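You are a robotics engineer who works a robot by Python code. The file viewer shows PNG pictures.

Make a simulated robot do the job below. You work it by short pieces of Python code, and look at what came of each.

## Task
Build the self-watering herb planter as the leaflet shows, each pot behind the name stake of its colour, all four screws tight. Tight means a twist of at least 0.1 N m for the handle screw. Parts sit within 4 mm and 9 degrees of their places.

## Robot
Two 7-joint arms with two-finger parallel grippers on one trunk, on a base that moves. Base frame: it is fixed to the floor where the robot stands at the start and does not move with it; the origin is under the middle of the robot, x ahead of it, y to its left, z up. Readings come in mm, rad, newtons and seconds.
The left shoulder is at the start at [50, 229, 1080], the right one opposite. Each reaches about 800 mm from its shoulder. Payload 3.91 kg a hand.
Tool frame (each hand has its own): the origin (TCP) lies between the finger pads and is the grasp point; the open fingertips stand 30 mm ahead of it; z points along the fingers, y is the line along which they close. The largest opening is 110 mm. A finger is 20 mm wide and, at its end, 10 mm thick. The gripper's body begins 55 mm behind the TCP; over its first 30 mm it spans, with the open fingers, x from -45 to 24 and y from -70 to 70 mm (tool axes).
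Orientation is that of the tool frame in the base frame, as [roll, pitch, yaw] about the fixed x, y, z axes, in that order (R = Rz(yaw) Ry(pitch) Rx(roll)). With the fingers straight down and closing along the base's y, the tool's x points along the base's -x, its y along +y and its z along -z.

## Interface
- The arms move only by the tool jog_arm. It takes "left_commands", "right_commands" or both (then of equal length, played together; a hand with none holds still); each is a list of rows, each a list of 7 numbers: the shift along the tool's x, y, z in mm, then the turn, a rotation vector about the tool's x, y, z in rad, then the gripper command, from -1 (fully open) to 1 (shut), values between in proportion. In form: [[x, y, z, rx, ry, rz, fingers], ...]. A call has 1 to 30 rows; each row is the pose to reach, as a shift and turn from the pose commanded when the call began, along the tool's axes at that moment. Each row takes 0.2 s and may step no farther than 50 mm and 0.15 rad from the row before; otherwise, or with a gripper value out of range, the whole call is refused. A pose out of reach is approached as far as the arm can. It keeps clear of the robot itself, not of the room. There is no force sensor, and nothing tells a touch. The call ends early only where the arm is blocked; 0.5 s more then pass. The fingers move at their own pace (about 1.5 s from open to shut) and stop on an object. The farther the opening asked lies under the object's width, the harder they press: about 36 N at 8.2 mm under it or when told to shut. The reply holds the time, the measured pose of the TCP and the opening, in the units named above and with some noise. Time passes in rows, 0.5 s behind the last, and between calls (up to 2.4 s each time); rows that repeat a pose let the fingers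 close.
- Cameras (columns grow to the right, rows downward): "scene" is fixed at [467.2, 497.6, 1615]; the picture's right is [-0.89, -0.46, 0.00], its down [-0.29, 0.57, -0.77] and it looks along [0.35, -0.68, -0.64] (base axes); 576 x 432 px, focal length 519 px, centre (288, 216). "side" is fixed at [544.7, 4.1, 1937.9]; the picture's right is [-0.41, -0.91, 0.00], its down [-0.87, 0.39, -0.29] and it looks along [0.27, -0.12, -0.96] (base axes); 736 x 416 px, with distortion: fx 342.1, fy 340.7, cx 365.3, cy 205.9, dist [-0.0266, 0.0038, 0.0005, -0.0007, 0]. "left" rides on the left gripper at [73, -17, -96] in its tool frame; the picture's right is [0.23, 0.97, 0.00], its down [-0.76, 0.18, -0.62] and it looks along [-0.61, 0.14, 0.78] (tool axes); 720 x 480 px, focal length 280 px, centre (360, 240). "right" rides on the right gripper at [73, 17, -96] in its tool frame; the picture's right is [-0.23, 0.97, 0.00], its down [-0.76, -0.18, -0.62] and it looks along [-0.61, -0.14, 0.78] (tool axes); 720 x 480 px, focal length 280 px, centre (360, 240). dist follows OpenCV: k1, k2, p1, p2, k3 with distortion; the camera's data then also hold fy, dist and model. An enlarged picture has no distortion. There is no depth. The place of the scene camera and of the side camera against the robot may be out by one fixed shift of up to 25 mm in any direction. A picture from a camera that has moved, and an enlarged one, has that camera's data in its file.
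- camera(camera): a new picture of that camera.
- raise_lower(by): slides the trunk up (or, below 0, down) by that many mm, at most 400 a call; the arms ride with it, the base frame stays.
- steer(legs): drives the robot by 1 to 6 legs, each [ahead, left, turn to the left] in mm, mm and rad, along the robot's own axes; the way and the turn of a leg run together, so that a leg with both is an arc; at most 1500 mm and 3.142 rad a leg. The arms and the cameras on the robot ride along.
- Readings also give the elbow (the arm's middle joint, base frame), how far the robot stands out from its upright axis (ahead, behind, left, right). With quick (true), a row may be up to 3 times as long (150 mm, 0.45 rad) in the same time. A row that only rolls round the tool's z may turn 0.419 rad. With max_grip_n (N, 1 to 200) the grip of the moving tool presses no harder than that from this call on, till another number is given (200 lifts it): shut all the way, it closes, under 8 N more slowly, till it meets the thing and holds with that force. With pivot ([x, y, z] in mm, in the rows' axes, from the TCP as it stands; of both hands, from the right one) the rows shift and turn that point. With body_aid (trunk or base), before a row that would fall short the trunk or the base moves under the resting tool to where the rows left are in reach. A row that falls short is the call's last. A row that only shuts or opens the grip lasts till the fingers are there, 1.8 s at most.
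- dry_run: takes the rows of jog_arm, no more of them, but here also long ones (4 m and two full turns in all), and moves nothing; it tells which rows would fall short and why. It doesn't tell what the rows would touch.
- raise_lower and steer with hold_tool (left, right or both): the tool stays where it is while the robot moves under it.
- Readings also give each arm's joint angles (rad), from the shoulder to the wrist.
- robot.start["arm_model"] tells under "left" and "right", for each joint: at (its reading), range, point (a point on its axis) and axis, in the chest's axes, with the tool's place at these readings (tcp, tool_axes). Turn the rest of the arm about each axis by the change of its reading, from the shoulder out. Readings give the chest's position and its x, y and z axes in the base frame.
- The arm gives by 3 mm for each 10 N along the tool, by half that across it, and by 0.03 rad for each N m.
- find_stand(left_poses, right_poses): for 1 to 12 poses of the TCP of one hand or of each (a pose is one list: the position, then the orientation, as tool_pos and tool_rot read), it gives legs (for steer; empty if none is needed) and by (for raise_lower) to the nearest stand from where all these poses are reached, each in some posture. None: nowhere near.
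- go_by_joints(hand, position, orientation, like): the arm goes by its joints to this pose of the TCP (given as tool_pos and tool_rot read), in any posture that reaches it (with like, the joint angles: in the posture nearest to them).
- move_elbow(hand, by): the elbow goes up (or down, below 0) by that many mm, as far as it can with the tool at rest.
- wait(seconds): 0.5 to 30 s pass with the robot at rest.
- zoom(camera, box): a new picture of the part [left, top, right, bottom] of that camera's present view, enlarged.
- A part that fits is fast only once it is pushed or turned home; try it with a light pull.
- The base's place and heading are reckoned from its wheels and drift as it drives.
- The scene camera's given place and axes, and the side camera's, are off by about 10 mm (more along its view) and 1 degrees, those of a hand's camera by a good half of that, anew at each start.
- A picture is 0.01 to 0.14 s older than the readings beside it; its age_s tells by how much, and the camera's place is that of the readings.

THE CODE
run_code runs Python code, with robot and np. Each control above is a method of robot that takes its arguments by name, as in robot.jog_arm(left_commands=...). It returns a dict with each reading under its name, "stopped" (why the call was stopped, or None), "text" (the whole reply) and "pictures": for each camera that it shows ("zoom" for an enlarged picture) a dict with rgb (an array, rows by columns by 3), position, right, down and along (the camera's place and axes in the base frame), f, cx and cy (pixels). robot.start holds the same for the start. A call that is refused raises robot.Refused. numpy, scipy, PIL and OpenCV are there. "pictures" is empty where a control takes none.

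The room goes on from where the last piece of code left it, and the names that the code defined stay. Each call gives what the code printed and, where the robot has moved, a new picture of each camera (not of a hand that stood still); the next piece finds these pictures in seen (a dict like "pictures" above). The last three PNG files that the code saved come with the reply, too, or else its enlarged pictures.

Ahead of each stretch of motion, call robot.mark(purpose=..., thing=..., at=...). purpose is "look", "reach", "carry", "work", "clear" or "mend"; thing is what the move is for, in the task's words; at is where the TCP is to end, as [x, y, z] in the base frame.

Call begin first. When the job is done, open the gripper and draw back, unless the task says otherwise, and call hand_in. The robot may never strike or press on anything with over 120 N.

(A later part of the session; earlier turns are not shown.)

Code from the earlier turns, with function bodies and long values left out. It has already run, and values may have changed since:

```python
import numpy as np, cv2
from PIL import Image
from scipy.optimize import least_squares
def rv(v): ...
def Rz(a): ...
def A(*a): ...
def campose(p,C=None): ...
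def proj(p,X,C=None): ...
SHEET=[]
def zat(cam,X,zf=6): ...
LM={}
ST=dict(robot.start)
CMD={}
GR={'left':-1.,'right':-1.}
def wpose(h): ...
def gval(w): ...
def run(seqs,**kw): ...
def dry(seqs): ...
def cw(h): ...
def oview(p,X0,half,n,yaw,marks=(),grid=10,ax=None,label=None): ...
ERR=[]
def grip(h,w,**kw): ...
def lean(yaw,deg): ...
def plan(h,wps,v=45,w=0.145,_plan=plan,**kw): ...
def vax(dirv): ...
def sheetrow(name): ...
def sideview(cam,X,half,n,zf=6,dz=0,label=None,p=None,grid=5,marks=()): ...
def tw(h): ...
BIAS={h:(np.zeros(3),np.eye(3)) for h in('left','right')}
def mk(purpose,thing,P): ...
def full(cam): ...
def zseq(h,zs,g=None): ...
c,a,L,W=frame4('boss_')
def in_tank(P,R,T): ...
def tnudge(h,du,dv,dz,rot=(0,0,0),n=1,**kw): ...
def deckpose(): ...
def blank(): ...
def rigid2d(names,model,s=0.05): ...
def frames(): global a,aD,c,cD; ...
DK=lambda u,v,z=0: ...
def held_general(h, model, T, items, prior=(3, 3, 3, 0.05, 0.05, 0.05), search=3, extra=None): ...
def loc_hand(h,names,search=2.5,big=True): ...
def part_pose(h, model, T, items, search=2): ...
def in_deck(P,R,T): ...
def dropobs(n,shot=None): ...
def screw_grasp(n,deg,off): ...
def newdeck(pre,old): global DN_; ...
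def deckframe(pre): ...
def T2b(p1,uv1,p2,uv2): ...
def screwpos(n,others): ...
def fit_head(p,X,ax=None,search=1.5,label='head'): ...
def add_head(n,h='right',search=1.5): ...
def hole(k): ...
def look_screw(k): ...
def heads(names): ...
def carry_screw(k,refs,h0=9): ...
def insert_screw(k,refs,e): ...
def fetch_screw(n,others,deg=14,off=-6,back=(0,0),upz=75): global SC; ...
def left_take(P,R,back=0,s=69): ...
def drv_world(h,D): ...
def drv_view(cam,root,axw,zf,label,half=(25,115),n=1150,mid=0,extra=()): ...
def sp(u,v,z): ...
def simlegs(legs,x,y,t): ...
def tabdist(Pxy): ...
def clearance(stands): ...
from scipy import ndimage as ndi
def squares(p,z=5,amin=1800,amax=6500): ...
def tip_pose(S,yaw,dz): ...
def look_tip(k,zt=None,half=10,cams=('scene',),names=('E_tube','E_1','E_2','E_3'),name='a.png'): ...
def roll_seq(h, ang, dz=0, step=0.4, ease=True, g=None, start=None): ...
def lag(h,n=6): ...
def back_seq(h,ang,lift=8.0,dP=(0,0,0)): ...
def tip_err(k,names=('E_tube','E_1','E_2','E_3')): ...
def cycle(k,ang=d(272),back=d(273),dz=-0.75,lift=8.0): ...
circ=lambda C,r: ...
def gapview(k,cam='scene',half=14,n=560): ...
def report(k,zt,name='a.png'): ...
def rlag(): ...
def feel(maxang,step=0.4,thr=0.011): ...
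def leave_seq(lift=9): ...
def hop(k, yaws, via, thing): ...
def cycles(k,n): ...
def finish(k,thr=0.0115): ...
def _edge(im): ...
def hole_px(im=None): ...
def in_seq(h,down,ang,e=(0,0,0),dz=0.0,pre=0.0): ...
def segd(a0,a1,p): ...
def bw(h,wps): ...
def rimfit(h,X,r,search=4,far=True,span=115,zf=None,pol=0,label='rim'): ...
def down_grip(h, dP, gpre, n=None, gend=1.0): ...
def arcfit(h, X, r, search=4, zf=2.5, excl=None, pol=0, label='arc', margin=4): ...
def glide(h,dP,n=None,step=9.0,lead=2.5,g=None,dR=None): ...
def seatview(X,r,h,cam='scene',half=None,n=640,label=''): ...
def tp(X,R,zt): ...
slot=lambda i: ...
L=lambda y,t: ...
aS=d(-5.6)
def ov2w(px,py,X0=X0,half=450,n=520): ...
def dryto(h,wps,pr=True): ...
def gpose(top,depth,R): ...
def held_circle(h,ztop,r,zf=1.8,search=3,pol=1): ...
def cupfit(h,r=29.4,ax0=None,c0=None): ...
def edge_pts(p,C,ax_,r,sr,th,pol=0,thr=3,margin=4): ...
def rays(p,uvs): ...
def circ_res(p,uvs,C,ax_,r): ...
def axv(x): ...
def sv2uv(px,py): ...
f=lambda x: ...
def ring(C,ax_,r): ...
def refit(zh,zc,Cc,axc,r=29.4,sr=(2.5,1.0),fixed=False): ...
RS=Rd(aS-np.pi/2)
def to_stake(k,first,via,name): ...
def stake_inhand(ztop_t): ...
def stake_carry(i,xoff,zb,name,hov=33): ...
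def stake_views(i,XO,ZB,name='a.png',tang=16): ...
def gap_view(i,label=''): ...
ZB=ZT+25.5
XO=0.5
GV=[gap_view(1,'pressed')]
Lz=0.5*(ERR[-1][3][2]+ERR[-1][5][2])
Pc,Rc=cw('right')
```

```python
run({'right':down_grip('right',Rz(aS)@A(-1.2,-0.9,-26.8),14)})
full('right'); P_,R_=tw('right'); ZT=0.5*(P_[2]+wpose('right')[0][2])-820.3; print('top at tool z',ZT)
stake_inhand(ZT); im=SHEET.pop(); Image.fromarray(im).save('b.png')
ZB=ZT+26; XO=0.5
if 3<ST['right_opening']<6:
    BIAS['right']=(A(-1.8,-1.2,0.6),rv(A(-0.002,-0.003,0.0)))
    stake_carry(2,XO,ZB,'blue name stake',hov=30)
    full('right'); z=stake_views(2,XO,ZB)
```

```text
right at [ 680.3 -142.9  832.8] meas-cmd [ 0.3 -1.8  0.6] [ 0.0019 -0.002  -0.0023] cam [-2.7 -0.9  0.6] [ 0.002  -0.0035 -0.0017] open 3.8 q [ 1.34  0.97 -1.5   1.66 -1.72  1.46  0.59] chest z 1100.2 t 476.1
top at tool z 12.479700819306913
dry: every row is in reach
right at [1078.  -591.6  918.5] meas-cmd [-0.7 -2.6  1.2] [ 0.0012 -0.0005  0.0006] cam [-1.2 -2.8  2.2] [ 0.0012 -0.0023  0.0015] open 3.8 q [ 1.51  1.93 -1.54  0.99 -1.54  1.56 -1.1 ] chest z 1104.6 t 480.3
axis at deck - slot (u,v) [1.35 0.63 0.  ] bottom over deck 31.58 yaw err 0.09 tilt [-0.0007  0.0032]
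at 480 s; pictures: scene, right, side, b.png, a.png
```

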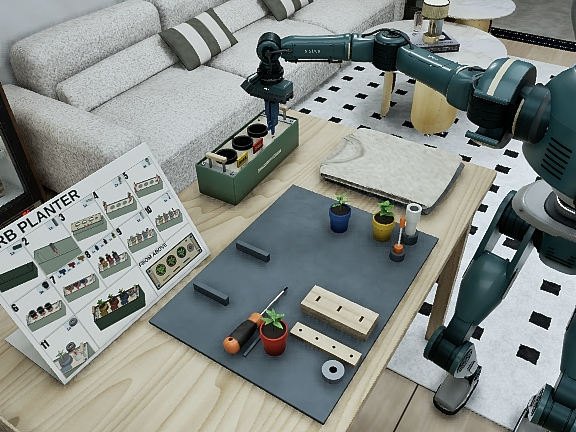

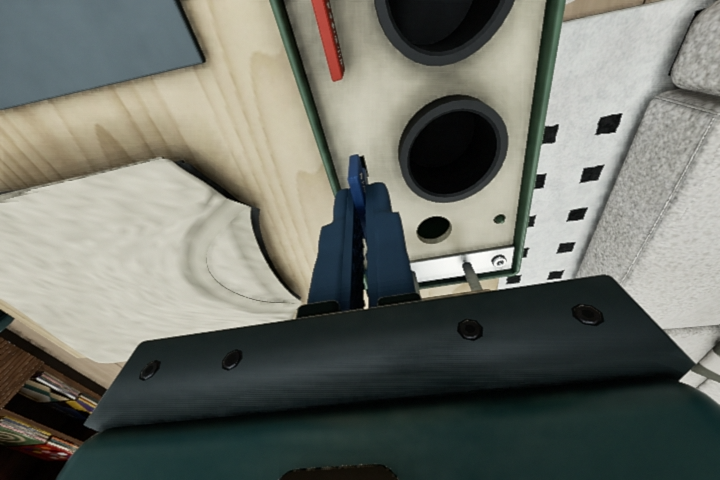

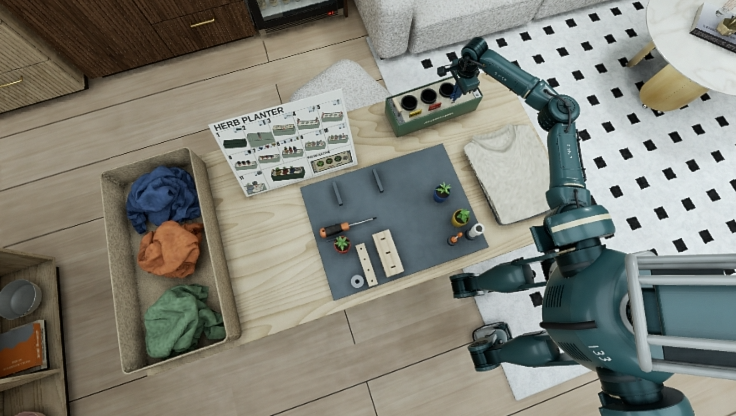

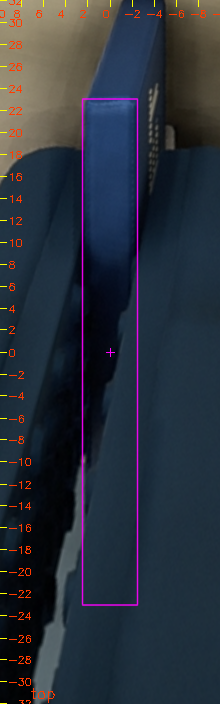

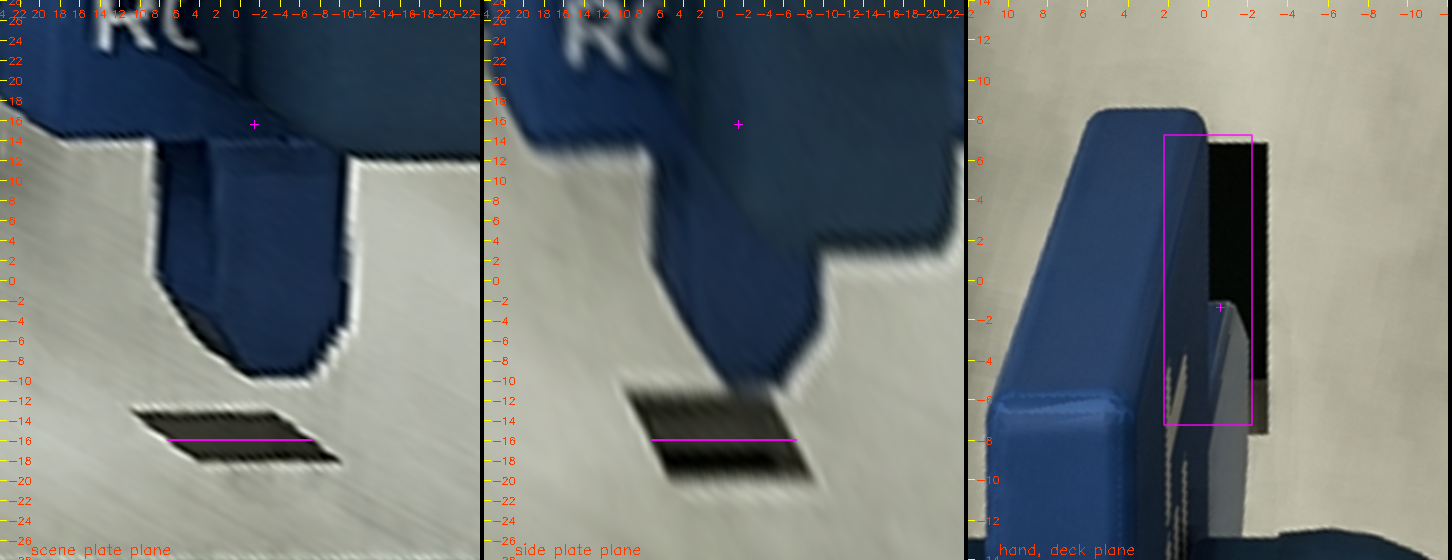

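```python
XO=-0.1
run({'right':glide('right',Rz(a)@A(-1.6,0.0,-13),n=4,lead=4)})
full('right'); z=stake_views(2,XO,ZB)
```

```text
right at [1077.3 -589.5  906.2] meas-cmd [-1.5 -2.1  1.9] [ 0.0012 -0.0005 -0.0004] cam [-2.9 -1.2  3. ] [0.0006 0.0008 0.0002] open 3.8 q [ 1.55  1.92 -1.6   0.98 -1.54  1.54 -1.1 ] chest z 1104.6 t 481.5
axis at deck - slot (u,v) [-1.03 -1.31  0.  ] bottom over deck 19.39 yaw err 0.01 tilt [-0.0038  0.0026]
at 482 s; pictures: scene, right, side, a.png
```

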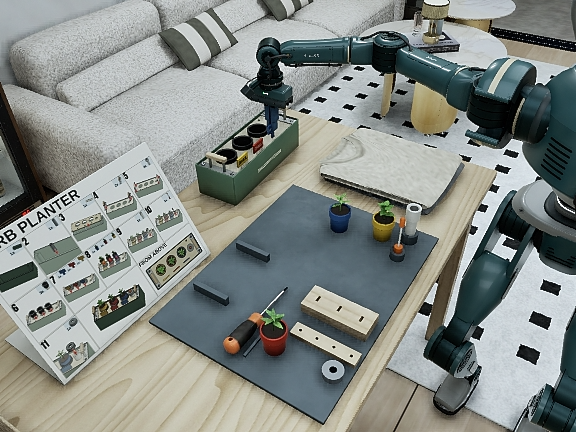

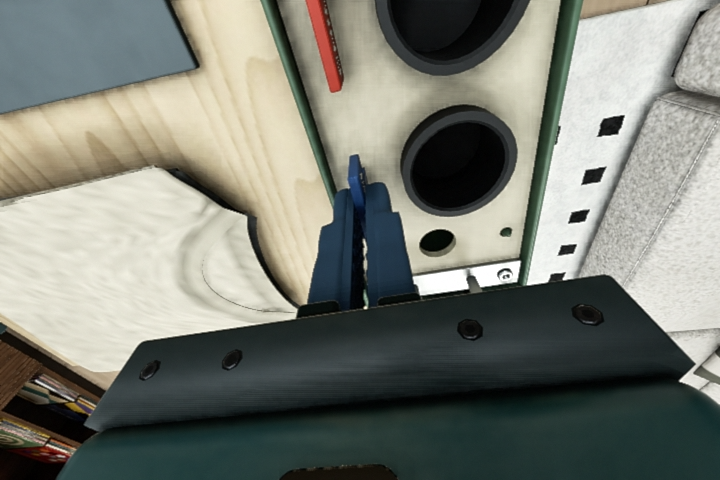

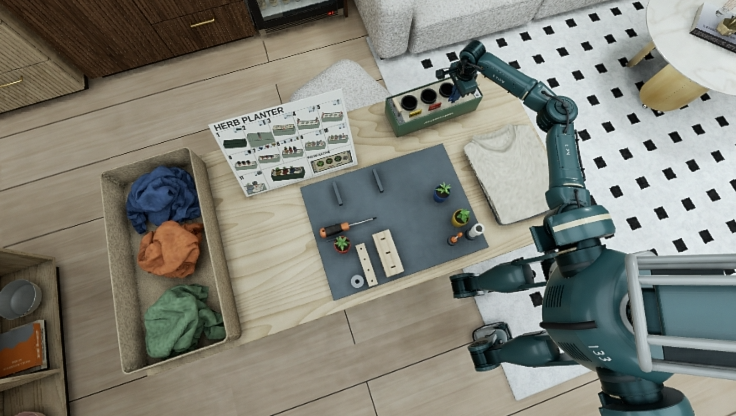

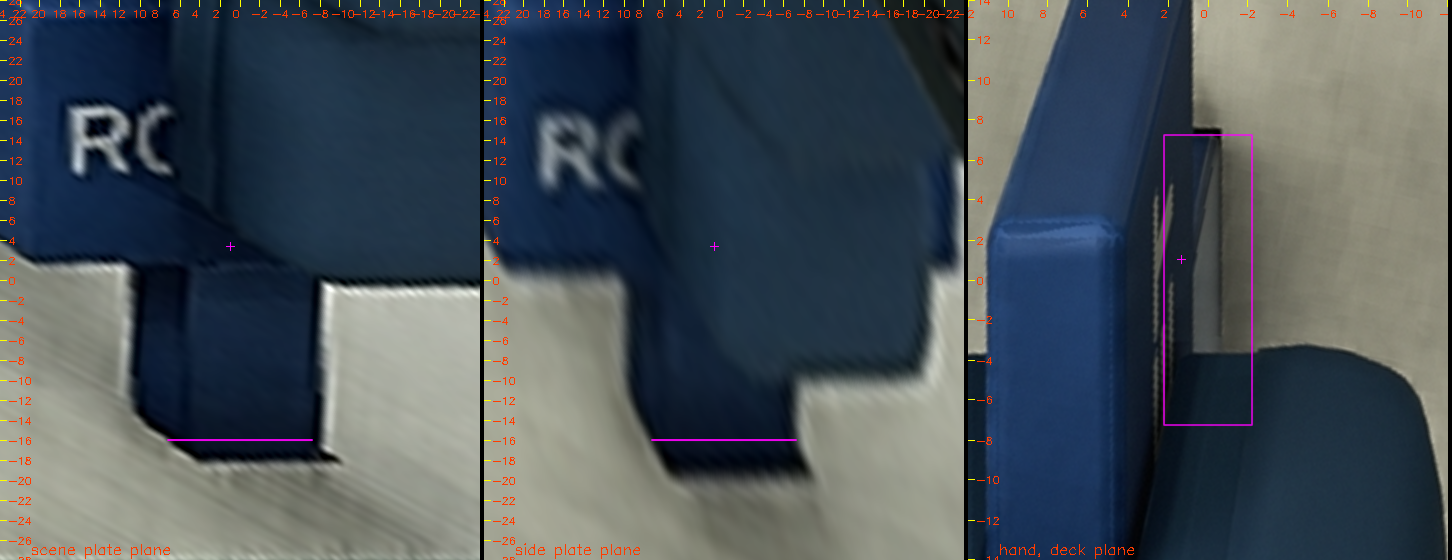

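```python
mk('work','blue name stake',tw('right')[0]-A(0,0,19.5))
run({'right':glide('right',Rz(a)@A(0.3,-0.4,-25.5),n=5,lead=3)})
GV=[gap_view(2,'pressed')]
Lz=0.5*(ERR[-1][3][2]+ERR[-1][5][2]); print(Lz)
if 4<Lz<12:
    run({'right':zseq('right',[Lz*0.7,Lz+0.7])}); GV.append(gap_view(2,'pull'))
SHEET.extend(GV); sheetrow('a.png')
```

```text
right at [1077.3 -589.8  886.3] meas-cmd [-1.1 -2.1  7.5] [ 0.0028 -0.0078  0.0016] cam [-0.6 -1.9  9.9] [ 0.0036 -0.009   0.0001] open 3.8 q [ 1.56  1.92 -1.68  0.98 -1.49  1.47 -1.1 ] chest z 1104.2 t 482.8
8.675808697915794
right at [1078.6 -590.1  887. ] meas-cmd [ 0.2 -2.4 -1.2] [0.0053 0.0002 0.0016] cam [-0.6 -1.5 -0.9] [0.0051 0.0003 0.0011] open 3.8 q [ 1.55  1.92 -1.67  0.98 -1.49  1.48 -1.1 ] chest z 1104.1 t 483.4
at 483 s; pictures: scene, right, side, a.png
```

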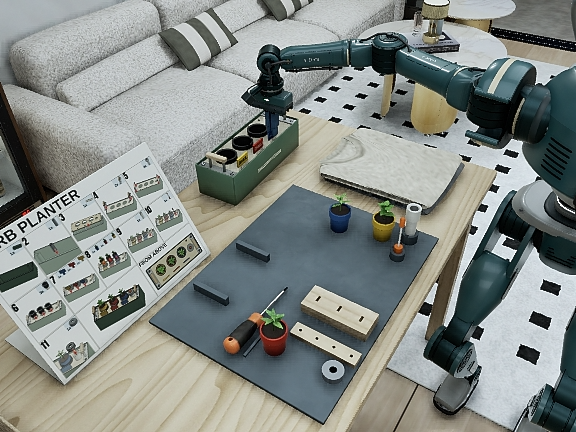

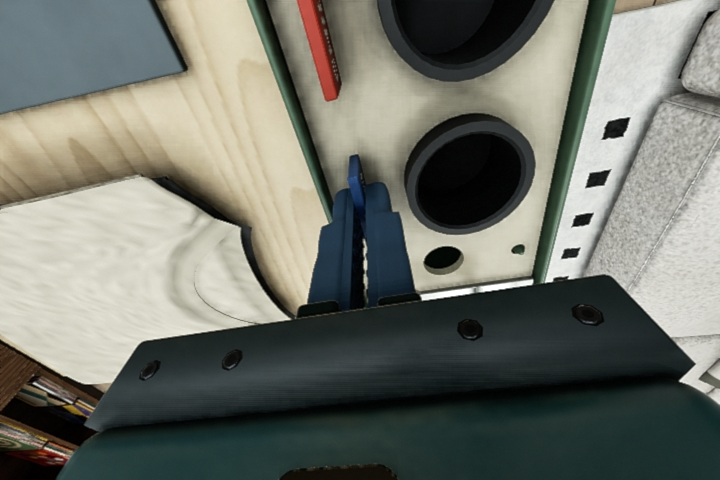

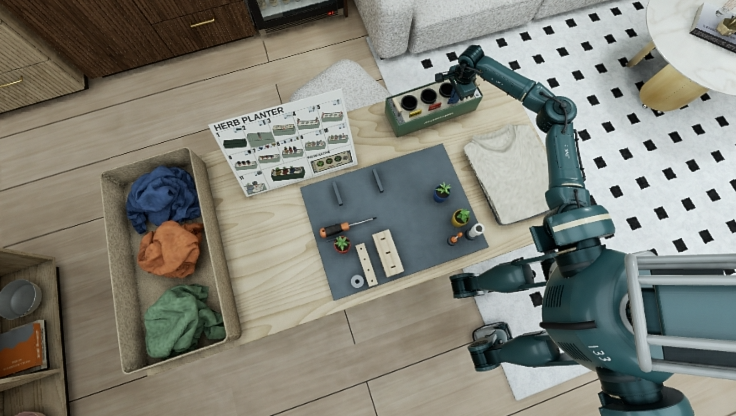

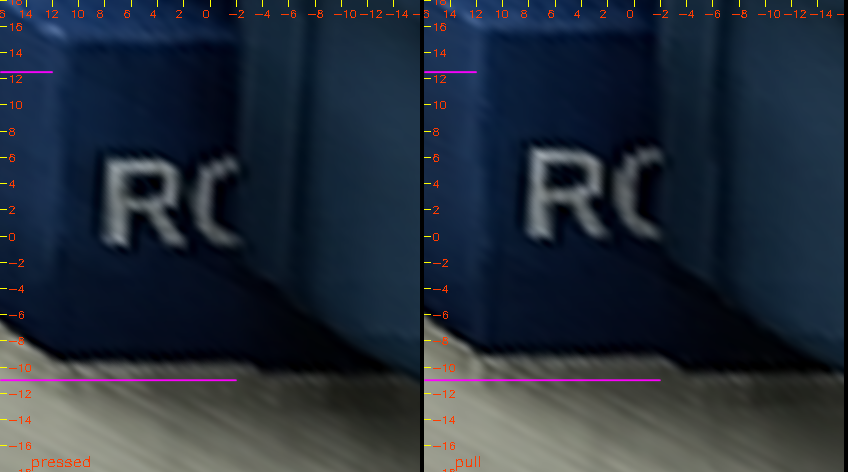

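```python
Pc,Rc=cw('right')
run({'right':zseq('right',[-3])+zseq('right',[-3],g=gval(15))})
mk('clear','blue name stake',Pc+A(0,0,45))
def colfit(h,X,r,search=4,zf=2.0,excl=None,label='pot',n=360):
    # rim fit on the colour's saturation, for the coloured pots
    z=zat(h,X,zf); im=z['rgb'].astype(np.float32); z2=dict(z)
    ref=np.array(COL,np.float32); ref/=np.linalg.norm(ref); cs=(im@ref)/(np.linalg.norm(im,axis=2)+8)
    g=np.clip((cs-0.6)*600,0,255); th=np.linspace(0,2*np.pi,120,endpoint=False); z2['rgb']=np.repeat(g[...,None],3,2)
    o_,_=campose(z); az=np.arctan2(X[1]-o_[1],X[0]-o_[0]); C=np.array(X,float)
    for sr in (search,1.5,0.8):
        pts=[]
        for t in th:
            if np.cos(t-az)<-0.15 or (excl and excl(t)): continue
            u=A(np.cos(t),np.sin(t),0); rr=np.linspace(-sr,sr,41); q=np.array(proj(z,C+(r+rr)[:,None]*u))
            v=ndi.map_coordinates(g,[q[:,1]-0.5,q[:,0]-0.5],order=1); dv=-ndi.gaussian_filter1d(np.gradient(v),1.5)/(rr[1]-rr[0]); j=dv[2:-2].argmax()+2
            if dv[j]>15: pts.append(C[:2]+(r+rr[j])*u[:2])
        pts=np.array(pts); s_=least_squares(lambda x:np.linalg.norm(pts-x,axis=1)-r,C[:2],loss='cauchy',f_scale=0.3); C[:2]=s_.x
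    oview(z,C,r+10,n,0,grid=5,marks=[C,circ(C,r)],label='%s n%d'%(label,(np.abs(s_.fun)<0.35).sum())); return C
COLS={'Y':(190,160,20),'R':(190,40,30),'B':(20,70,170)}
def to_pot(k,yaw,first,via,name):
    global COL,RPK
    COL=COLS[k]; X=LM['pot'+k]; RPK=lean(yaw,14); Pg=gpose(X,13,RPK)
    s=plan('right',first+bw('right',via+[(Pg+A(0,0,85),RPK,gval(76)),(Pg+A(0,0,30),RPK)]),vend=(15,10),blend=30)
    if not dry({'right':s}): return
    mk('reach',name,Pg); run({'right':s})
    full('right'); C=colfit('right',X,26.4,n=560); P_,R_=tw('right'); dP=gpose(C,13,R_)-P_; print('pot',np.round(C-X,2),'move',np.round(dP,2)); sheetrow('a.png'); return dP
BIAS['right']=(A(-0.5,-1.0,0.8),rv(A(-0.001,0.0,-0.002)))
Pc,Rc=cw('right')
dP=to_pot('Y',338,[(Pc+A(0,0,55),Rc,gval(15))],[(A(860,-490,965),lean(305,8),gval(76))],'yellow pot')
```

```text
right at [1079.3 -592.2  885.5] meas-cmd [ 0.9 -4.5  0.3] [ 0.0022 -0.0016  0.0006] cam [-1.5 -3.9  1. ] [ 0.0037 -0.0009 -0.0004] open 14.9 q [ 1.55  1.92 -1.68  0.98 -1.49  1.47 -1.1 ] chest z 1104.4 t 484.5
dry: every row is in reach
right at [ 688.9 -417.5  872.5] meas-cmd [-1.5 -1.9 -1.2] [-0.0004 -0.0027 -0.0053] cam [-1.5 -2.5 -0.9] [-0.0001 -0.0027 -0.0037] open 76.6 q [ 1.55  2.05 -1.75  2.47 -1.52  1.3  -1.01] chest z 1101.0 t 488.0
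pot [ 0.49 -0.75  0.  ] move [  1.43   0.75 -28.31]
at 488 s; pictures: scene, right, side, a.png
```

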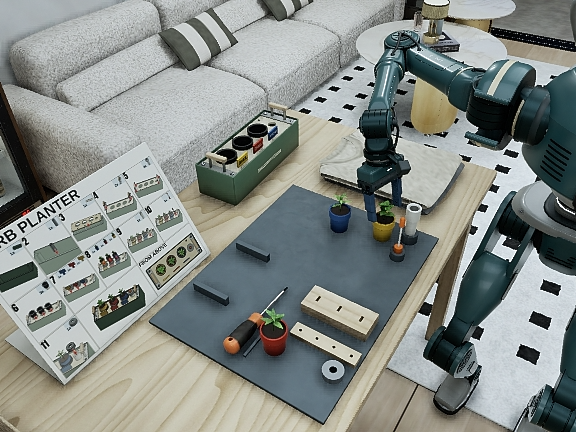

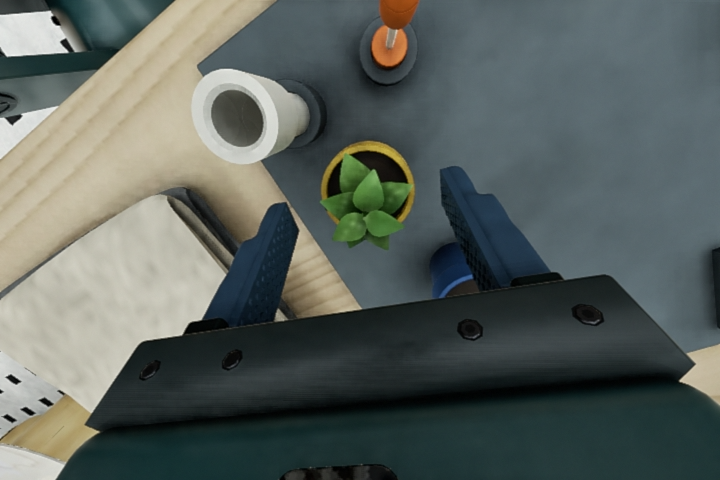

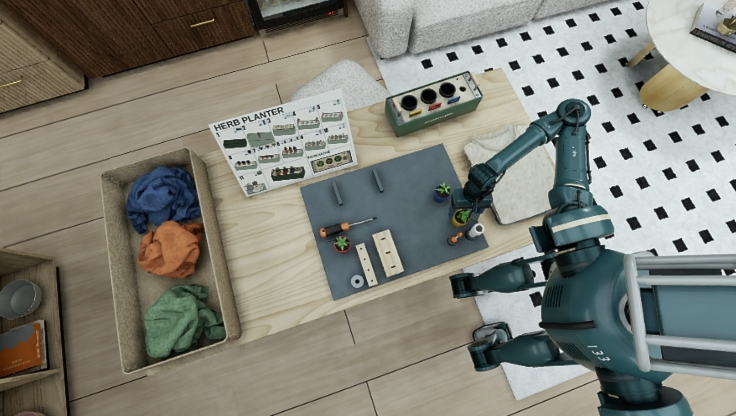

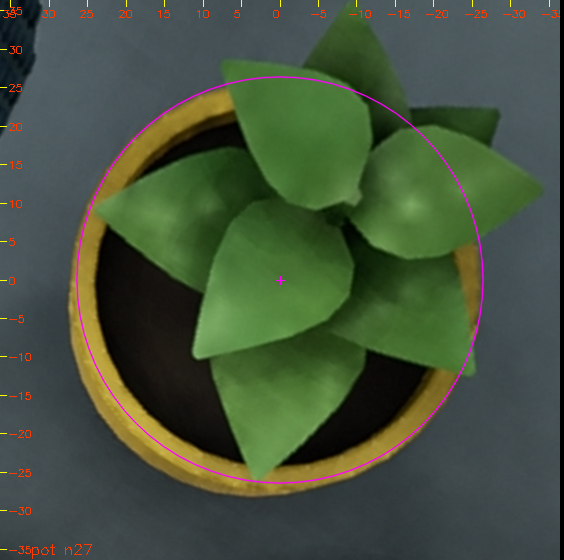

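```python
HCUP=13.5; HPOT=59.5
def pot_grip(k,dP):
    run({'right':down_grip('right',dP,66)})
    full('right'); P_,R_=tw('right'); F=P_+30*R_[:,2]; X=A(F[0],F[1],LM['pot'+k][2]); ya=np.arctan2(R_[1,1],R_[0,1])
    C=colfit('right',X,26.4,search=3,zf=1.8,n=480,excl=lambda t:abs(np.cos(t-ya))>0.93)
    T=dict(top=R_.T@(C-P_),up=R_.T@A(0,0,1.)); print('held: top in tool',np.round(T['top'],2),'off',np.round(C-F,2),'open',ST['right_opening'])
    T['top'][1]=0.0; im=SHEET.pop(); Image.fromarray(im).save('b.png'); return T
def pot_look(i,T):
    E=LM['E_%d'%(i+1)]; K=E+A(0,0,HCUP); full('right'); P_,R_=tw('right'); top=P_+R_@T['top']; bot=top-HPOT*(R_@T['up'])
    print('by readings: bottom - cup rim',np.round(bot-K,2),'up',np.round(R_@T['up'],4))
    sideview('scene',K+A(0,0,18),(50,40),440,label='scene',marks=[K,circ(K,24),np.array([K,K+A(0,0,60)])])
    sideview('side',K+A(0,0,18),(50,40),440,label='side',marks=[K,circ(K,24),np.array([K,K+A(0,0,60)])])
    z=zat('right',K,2); oview(z,K,40,550,0,grid=5,marks=[K,circ(K,29.4),bot*A(1,1,0)+A(0,0,K[2])],label='hand, rim plane')
    sheetrow('a.png'); return bot-K
def pot_carry(i,T,yaw,via,name):
    E=LM['E_%d'%(i+1)]; K=E+A(0,0,HCUP); RP=lean(yaw,14); at=lambda X: X+A(0,0,HPOT)-RP@T['top']; Pc,Rc=cw('right')
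    wps=[(Pc+A(0,0,75),Rc)]+via+[(at(K+Rz(a)@A(0,-75,36)),RP),(at(K+A(0,0,30)),RP),(at(K+A(0,0,4)),RP)]
    s=plan('right',wps[:1]+bw('right',wps[1:]),vend=(12,8),blend=26)
    if dry({'right':s}):
        mk('carry',name,at(K-A(0,0,42))); run({'right':s}); return pot_look(i,T)
TP=pot_grip('Y',dP)
if 50<ST['right_opening']<54.5:
    BIAS['right']=(A(-0.8,-2.0,0.3),rv(A(-0.001,-0.002,-0.002)))
    pot_carry(0,TP,205,[(A(790,-440,985),lean(290,14))],'yellow pot')
```

```text
right at [ 692.5 -415.6  844.2] meas-cmd [ 0.6 -0.7 -1.2] [ 0.0005 -0.0031  0.0015] cam [-0.9 -1.  -0.3] [ 0.0005 -0.0021  0.0034] open 51.9 q [ 1.51  2.02 -1.84  2.43 -1.59  1.21 -1.02] chest z 1099.4 t 490.1
held: top in tool [ 3.38 -0.56 18.04] off [-0.59 -0.4  12.42] open 51.9
dry: every row is in reach
right at [1129.5 -443.8  944.9] meas-cmd [-1.5 -2.3  1.9] [-0.0042 -0.0031 -0.0005] cam [-2.3 -2.   2. ] [-0.0052 -0.0026  0.    ] open 51.9 q [ 1.43  1.63 -1.34  0.86 -1.66  1.41  0.15] chest z 1104.1 t 495.3
by readings: bottom - cup rim [-1.47 -0.12  5.72] up [-0.0011  0.0016  1.    ]
at 495 s; pictures: scene, right, side, b.png, a.png
```

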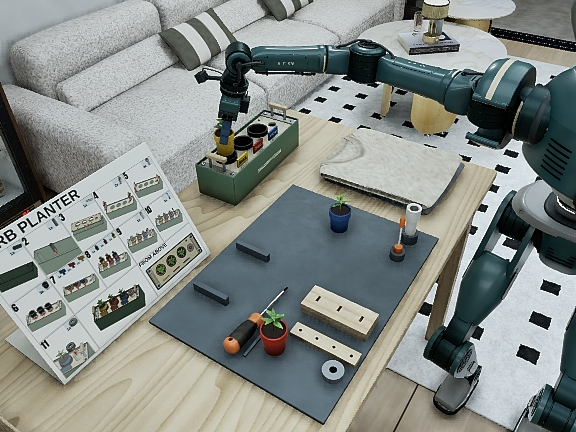

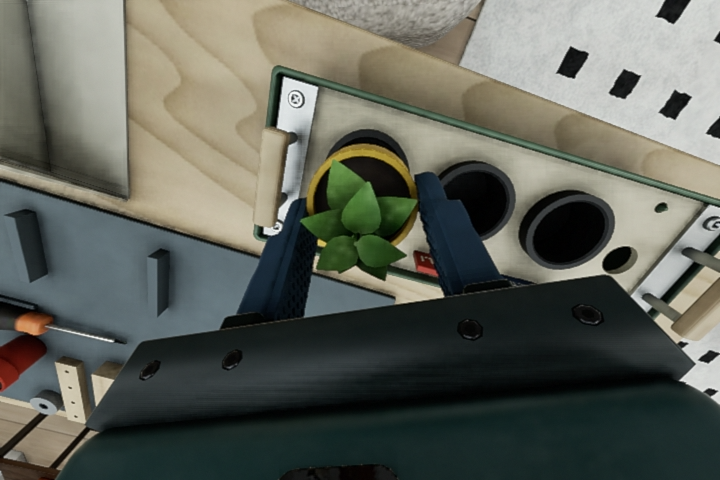

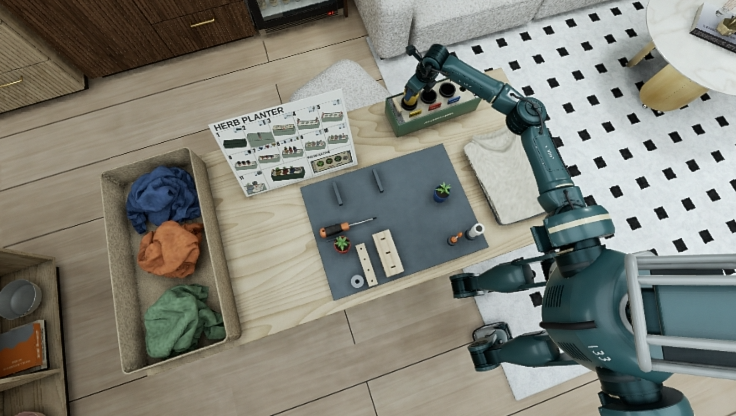

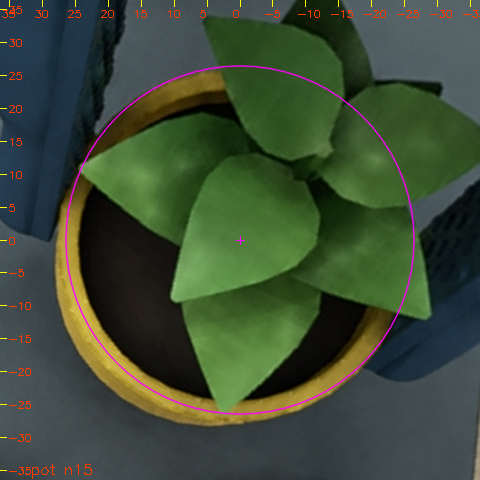

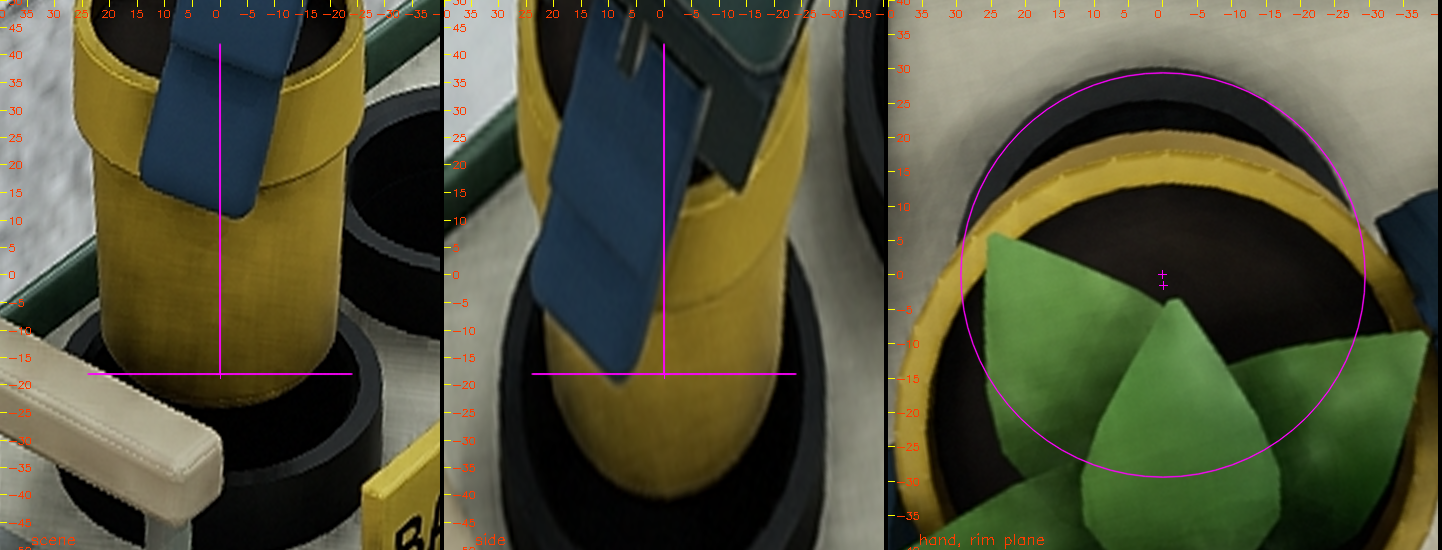

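```python
import inspect
print(CMD, BIAS, GR)
blank()
```

```text
{'left': (array([ -54. , -218.1, 1020.5]), array([[ 0.0178, -0.9998, -0.0006],
       [-0.9998, -0.0178, -0.001 ],
       [ 0.001 ,  0.0006, -1.    ]])), 'right': (array([1096.6738, -433.4031,  942.9522]), array([[ 0.8818,  0.4183,  0.2178],
       [ 0.4057, -0.9083,  0.1021],
       [ 0.2406, -0.0016, -0.9706]]))} {'left': (array([ 0.3, -0.8, -1.8]), array([[ 1.   ,  0.003,  0.002],
       [-0.003,  1.   ,  0.005],
       [-0.002, -0.005,  1.   ]])), 'right': (array([-0.8, -2. ,  0.3]), array([[ 1.   ,  0.002, -0.002],
       [-0.002,  1.   ,  0.001],
       [ 0.002, -0.001,  1.   ]]))} {'left': -0.23636363636363633, 'right': 1.0}
at 495 s; pictures: z.png
```

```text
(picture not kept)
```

```python
print(HCUP,HPOT,TP)
off=pot_look(0,TP)
print(ST['right_tool_pos'] if 'right_tool_pos' in ST else ST.keys())
```

```text
13.5 59.5 {'top': array([ 3.3801,  0.    , 18.0361]), 'up': array([ 0.2405,  0.0022, -0.9706])}
by readings: bottom - cup rim [-1.47 -0.12  5.72] up [-0.0011  0.0016  1.    ]
[1095.2, -435.7, 944.9]
at 495 s; pictures: a.png
```

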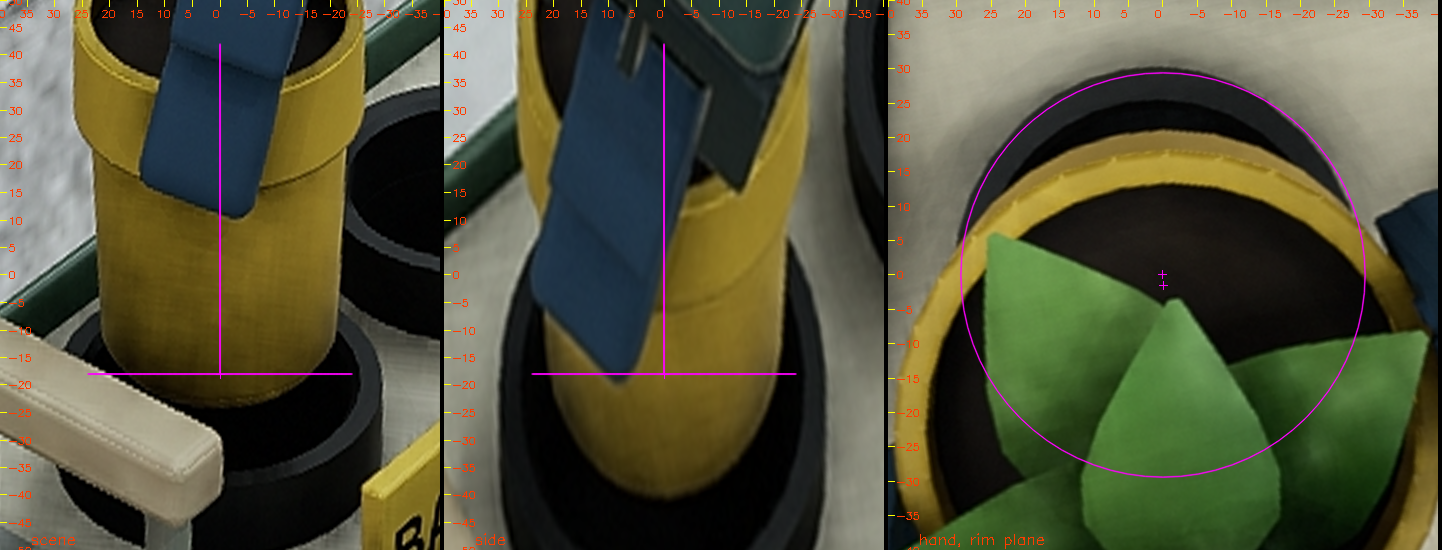

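```python
E=LM['E_1']; K=E+A(0,0,HCUP)
P0,R0=tw('right')
mk('carry','yellow pot',P0+A(1.2,-0.6,-47.7))
run({'right':glide('right',A(1.2,-0.6,-41),n=7,lead=3.5)})
full('right'); P_,R_=tw('right'); Pc,Rc=cw('right')
print('lag',np.round(P_-Pc,2),'moved',np.round(P_-P0,2))
off=pot_look(0,TP)
```

```text
right at [1130.6 -442.2  903.3] meas-cmd [-1.6 -0.1  1.3] [-0.0059  0.0005  0.0005] cam [-2.6  0.1  1.8] [-0.0033 -0.0014 -0.0004] open 51.9 q [ 1.34  1.63 -1.44  0.85 -1.54  1.27  0.15] chest z 1104.1 t 497.0
lag [-2.59  0.08  1.78] moved [  0.95   1.44 -41.25]
by readings: bottom - cup rim [ -0.62   1.46 -35.53] up [ 0.0002 -0.0002  1.    ]
at 497 s; pictures: scene, right, side, a.png
```

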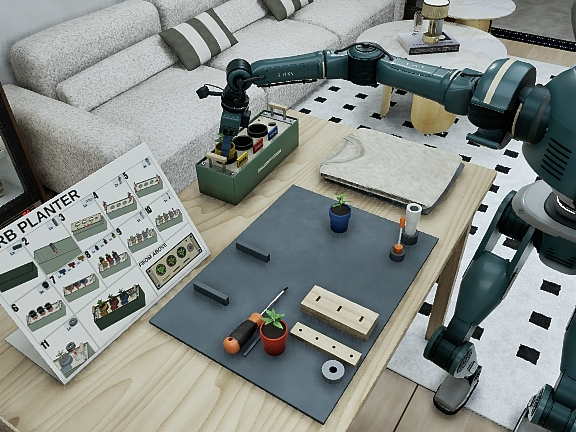

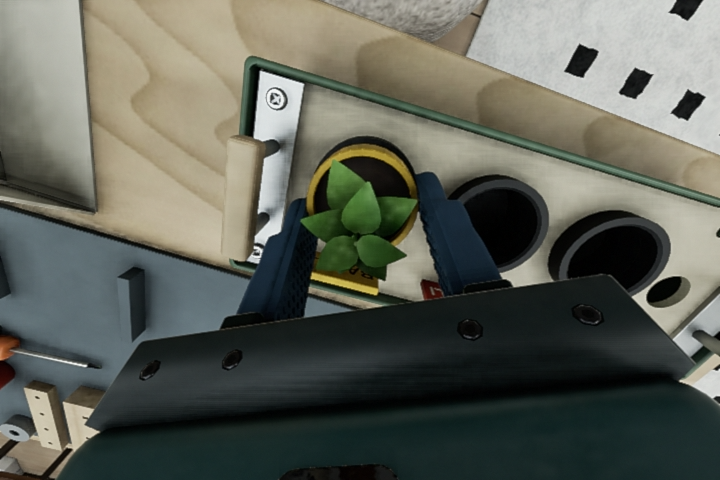

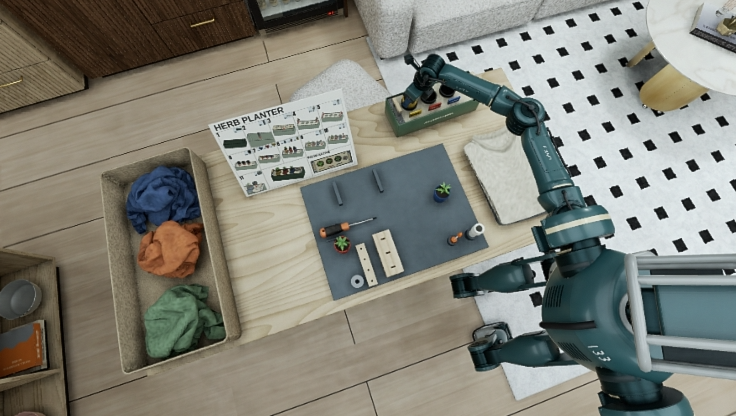

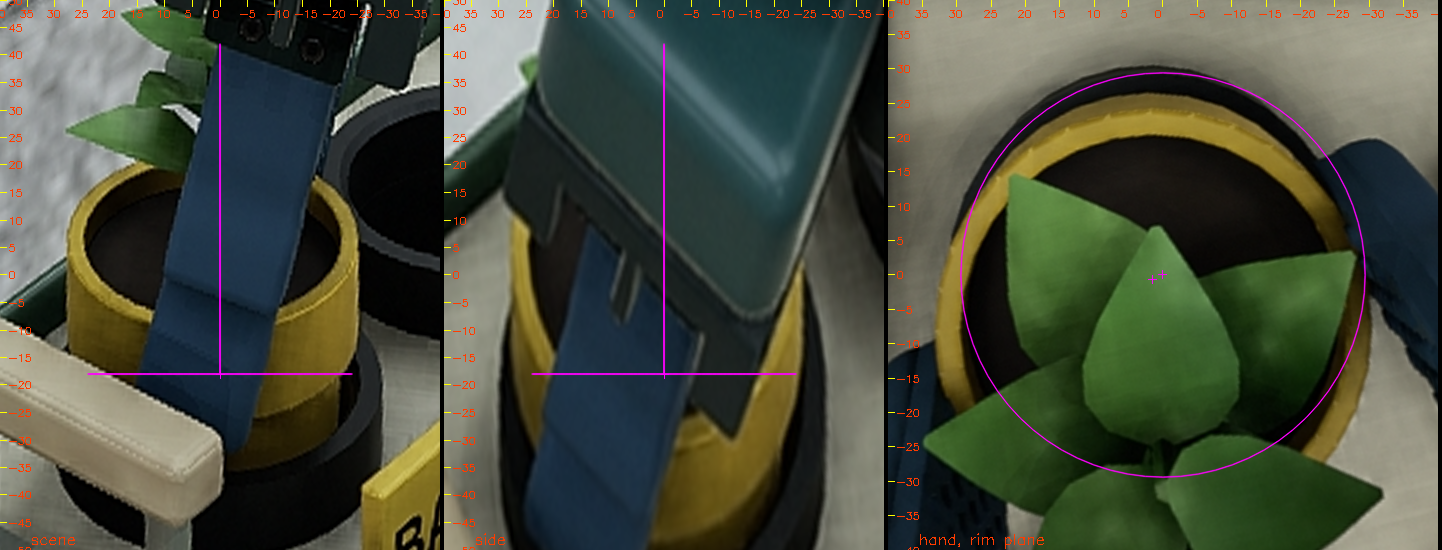

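```python
P0,R0=tw('right')
run({'right':glide('right',A(0.3,-1.4,-8.0),n=3,lead=2)})
full('right'); P_,R_=tw('right'); Pc,Rc=cw('right')
print('lag',np.round(P_-Pc,2),'moved',np.round(P_-P0,2))
off=pot_look(0,TP)
```

```text
right at [1129.8 -445.1  896.6] meas-cmd [-2.7 -1.6  2.6] [-0.002  -0.0032 -0.001 ] cam [-4. -2.  3.] [-0.0019 -0.0016 -0.0014] open 51.9 q [ 1.33  1.63 -1.46  0.85 -1.51  1.24  0.14] chest z 1104.2 t 497.8
lag [-4.04 -2.02  2.96] moved [-1.15 -3.5  -6.82]
by readings: bottom - cup rim [ -1.75  -1.94 -42.35] up [-0.     -0.0016  1.    ]
at 498 s; pictures: scene, right, side, a.png
```

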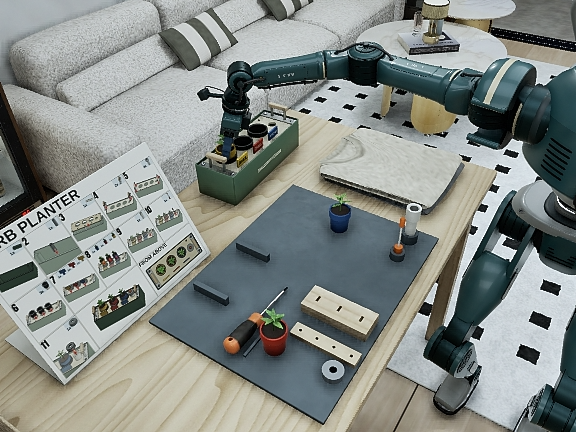

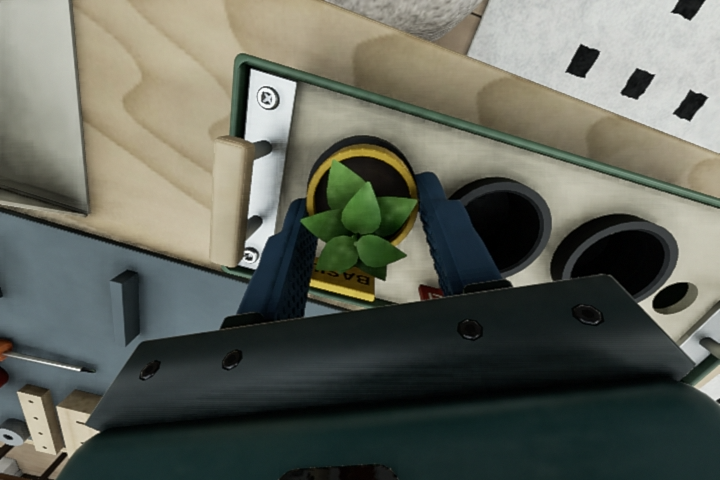

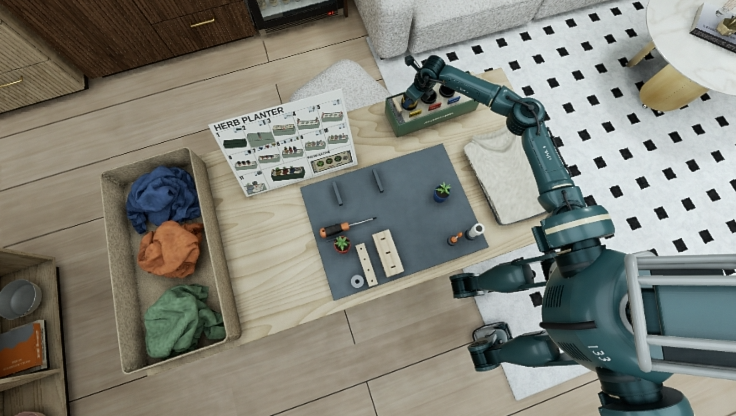

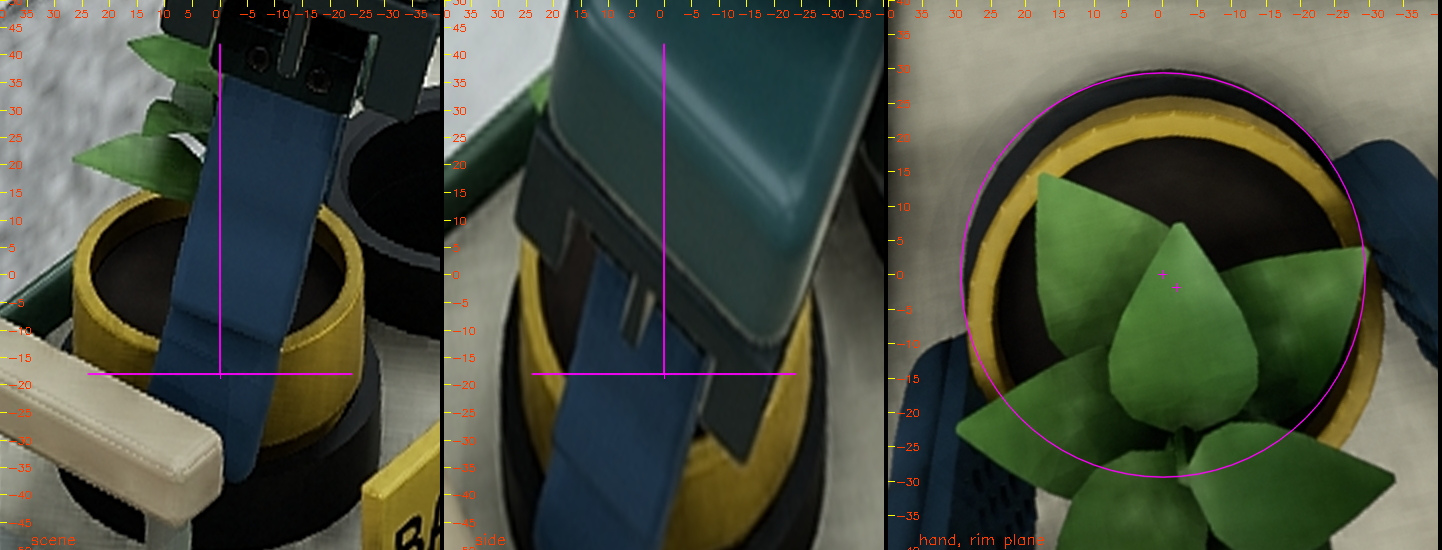

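```python
z=zat('scene',K+A(0,0,8),6)
oview(z,K,38,620,a,grid=5,marks=[K,circ(K,26.4),circ(K,29.4)],label='rim plane')
oview(z,K+A(0,0,17.5),38,620,a,grid=5,marks=[K+A(0,0,17.5),circ(K+A(0,0,17.5),26.4)],label='top plane')
z=zat('right',K+A(0,0,17.5),2); oview(z,K+A(0,0,17.5),38,620,0,grid=5,marks=[K+A(0,0,17.5),circ(K+A(0,0,17.5),26.4)],label='hand, top plane')
sheetrow('a.png')
```

```text
at 498 s; pictures: a.png
```

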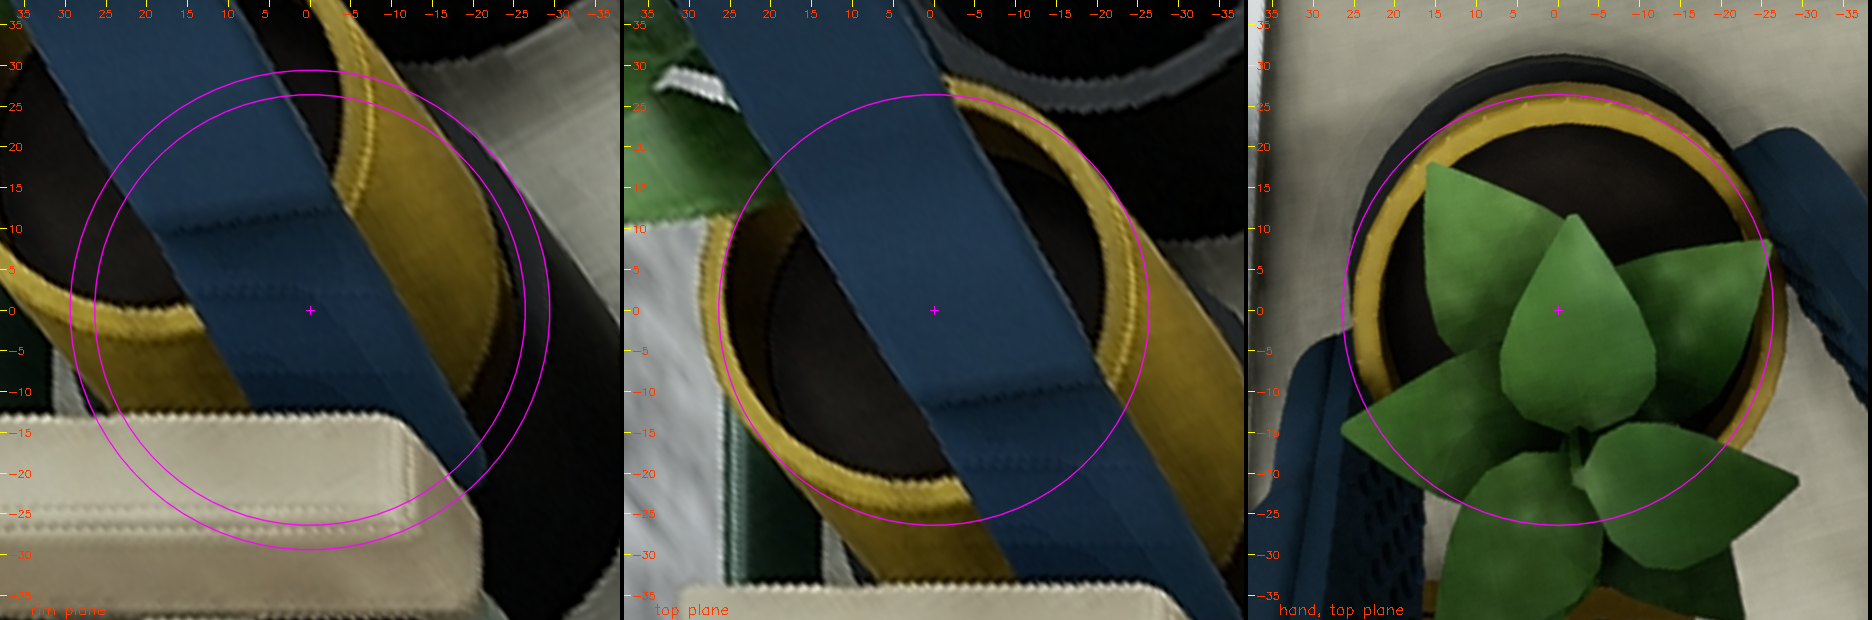

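```python
z=zat('scene',K+A(0,0,4),6); acc=z['rgb'].astype(float)
for k in range(3): acc+=zat('scene',K+A(0,0,4),6)['rgb']
z['rgb']=(255*(acc/4/255)**0.5).astype(np.uint8)
oview(z,K,38,620,a,grid=5,marks=[K,circ(K,26.4),circ(K,29.4)],label='rim plane')
K2=LM['E_2']+A(0,0,HCUP); z2=zat('scene',K2,6); z2['rgb']=(255*(z2['rgb']/255)**0.5).astype(np.uint8)
oview(z2,K2,38,620,a,grid=5,marks=[K2,circ(K2,24),circ(K2,29.4)],label='cup 2 rim plane')
sheetrow('a.png')
Image.fromarray(z['rgb']).save('b.png')
```

```text
at 498 s; pictures: a.png, b.png
```

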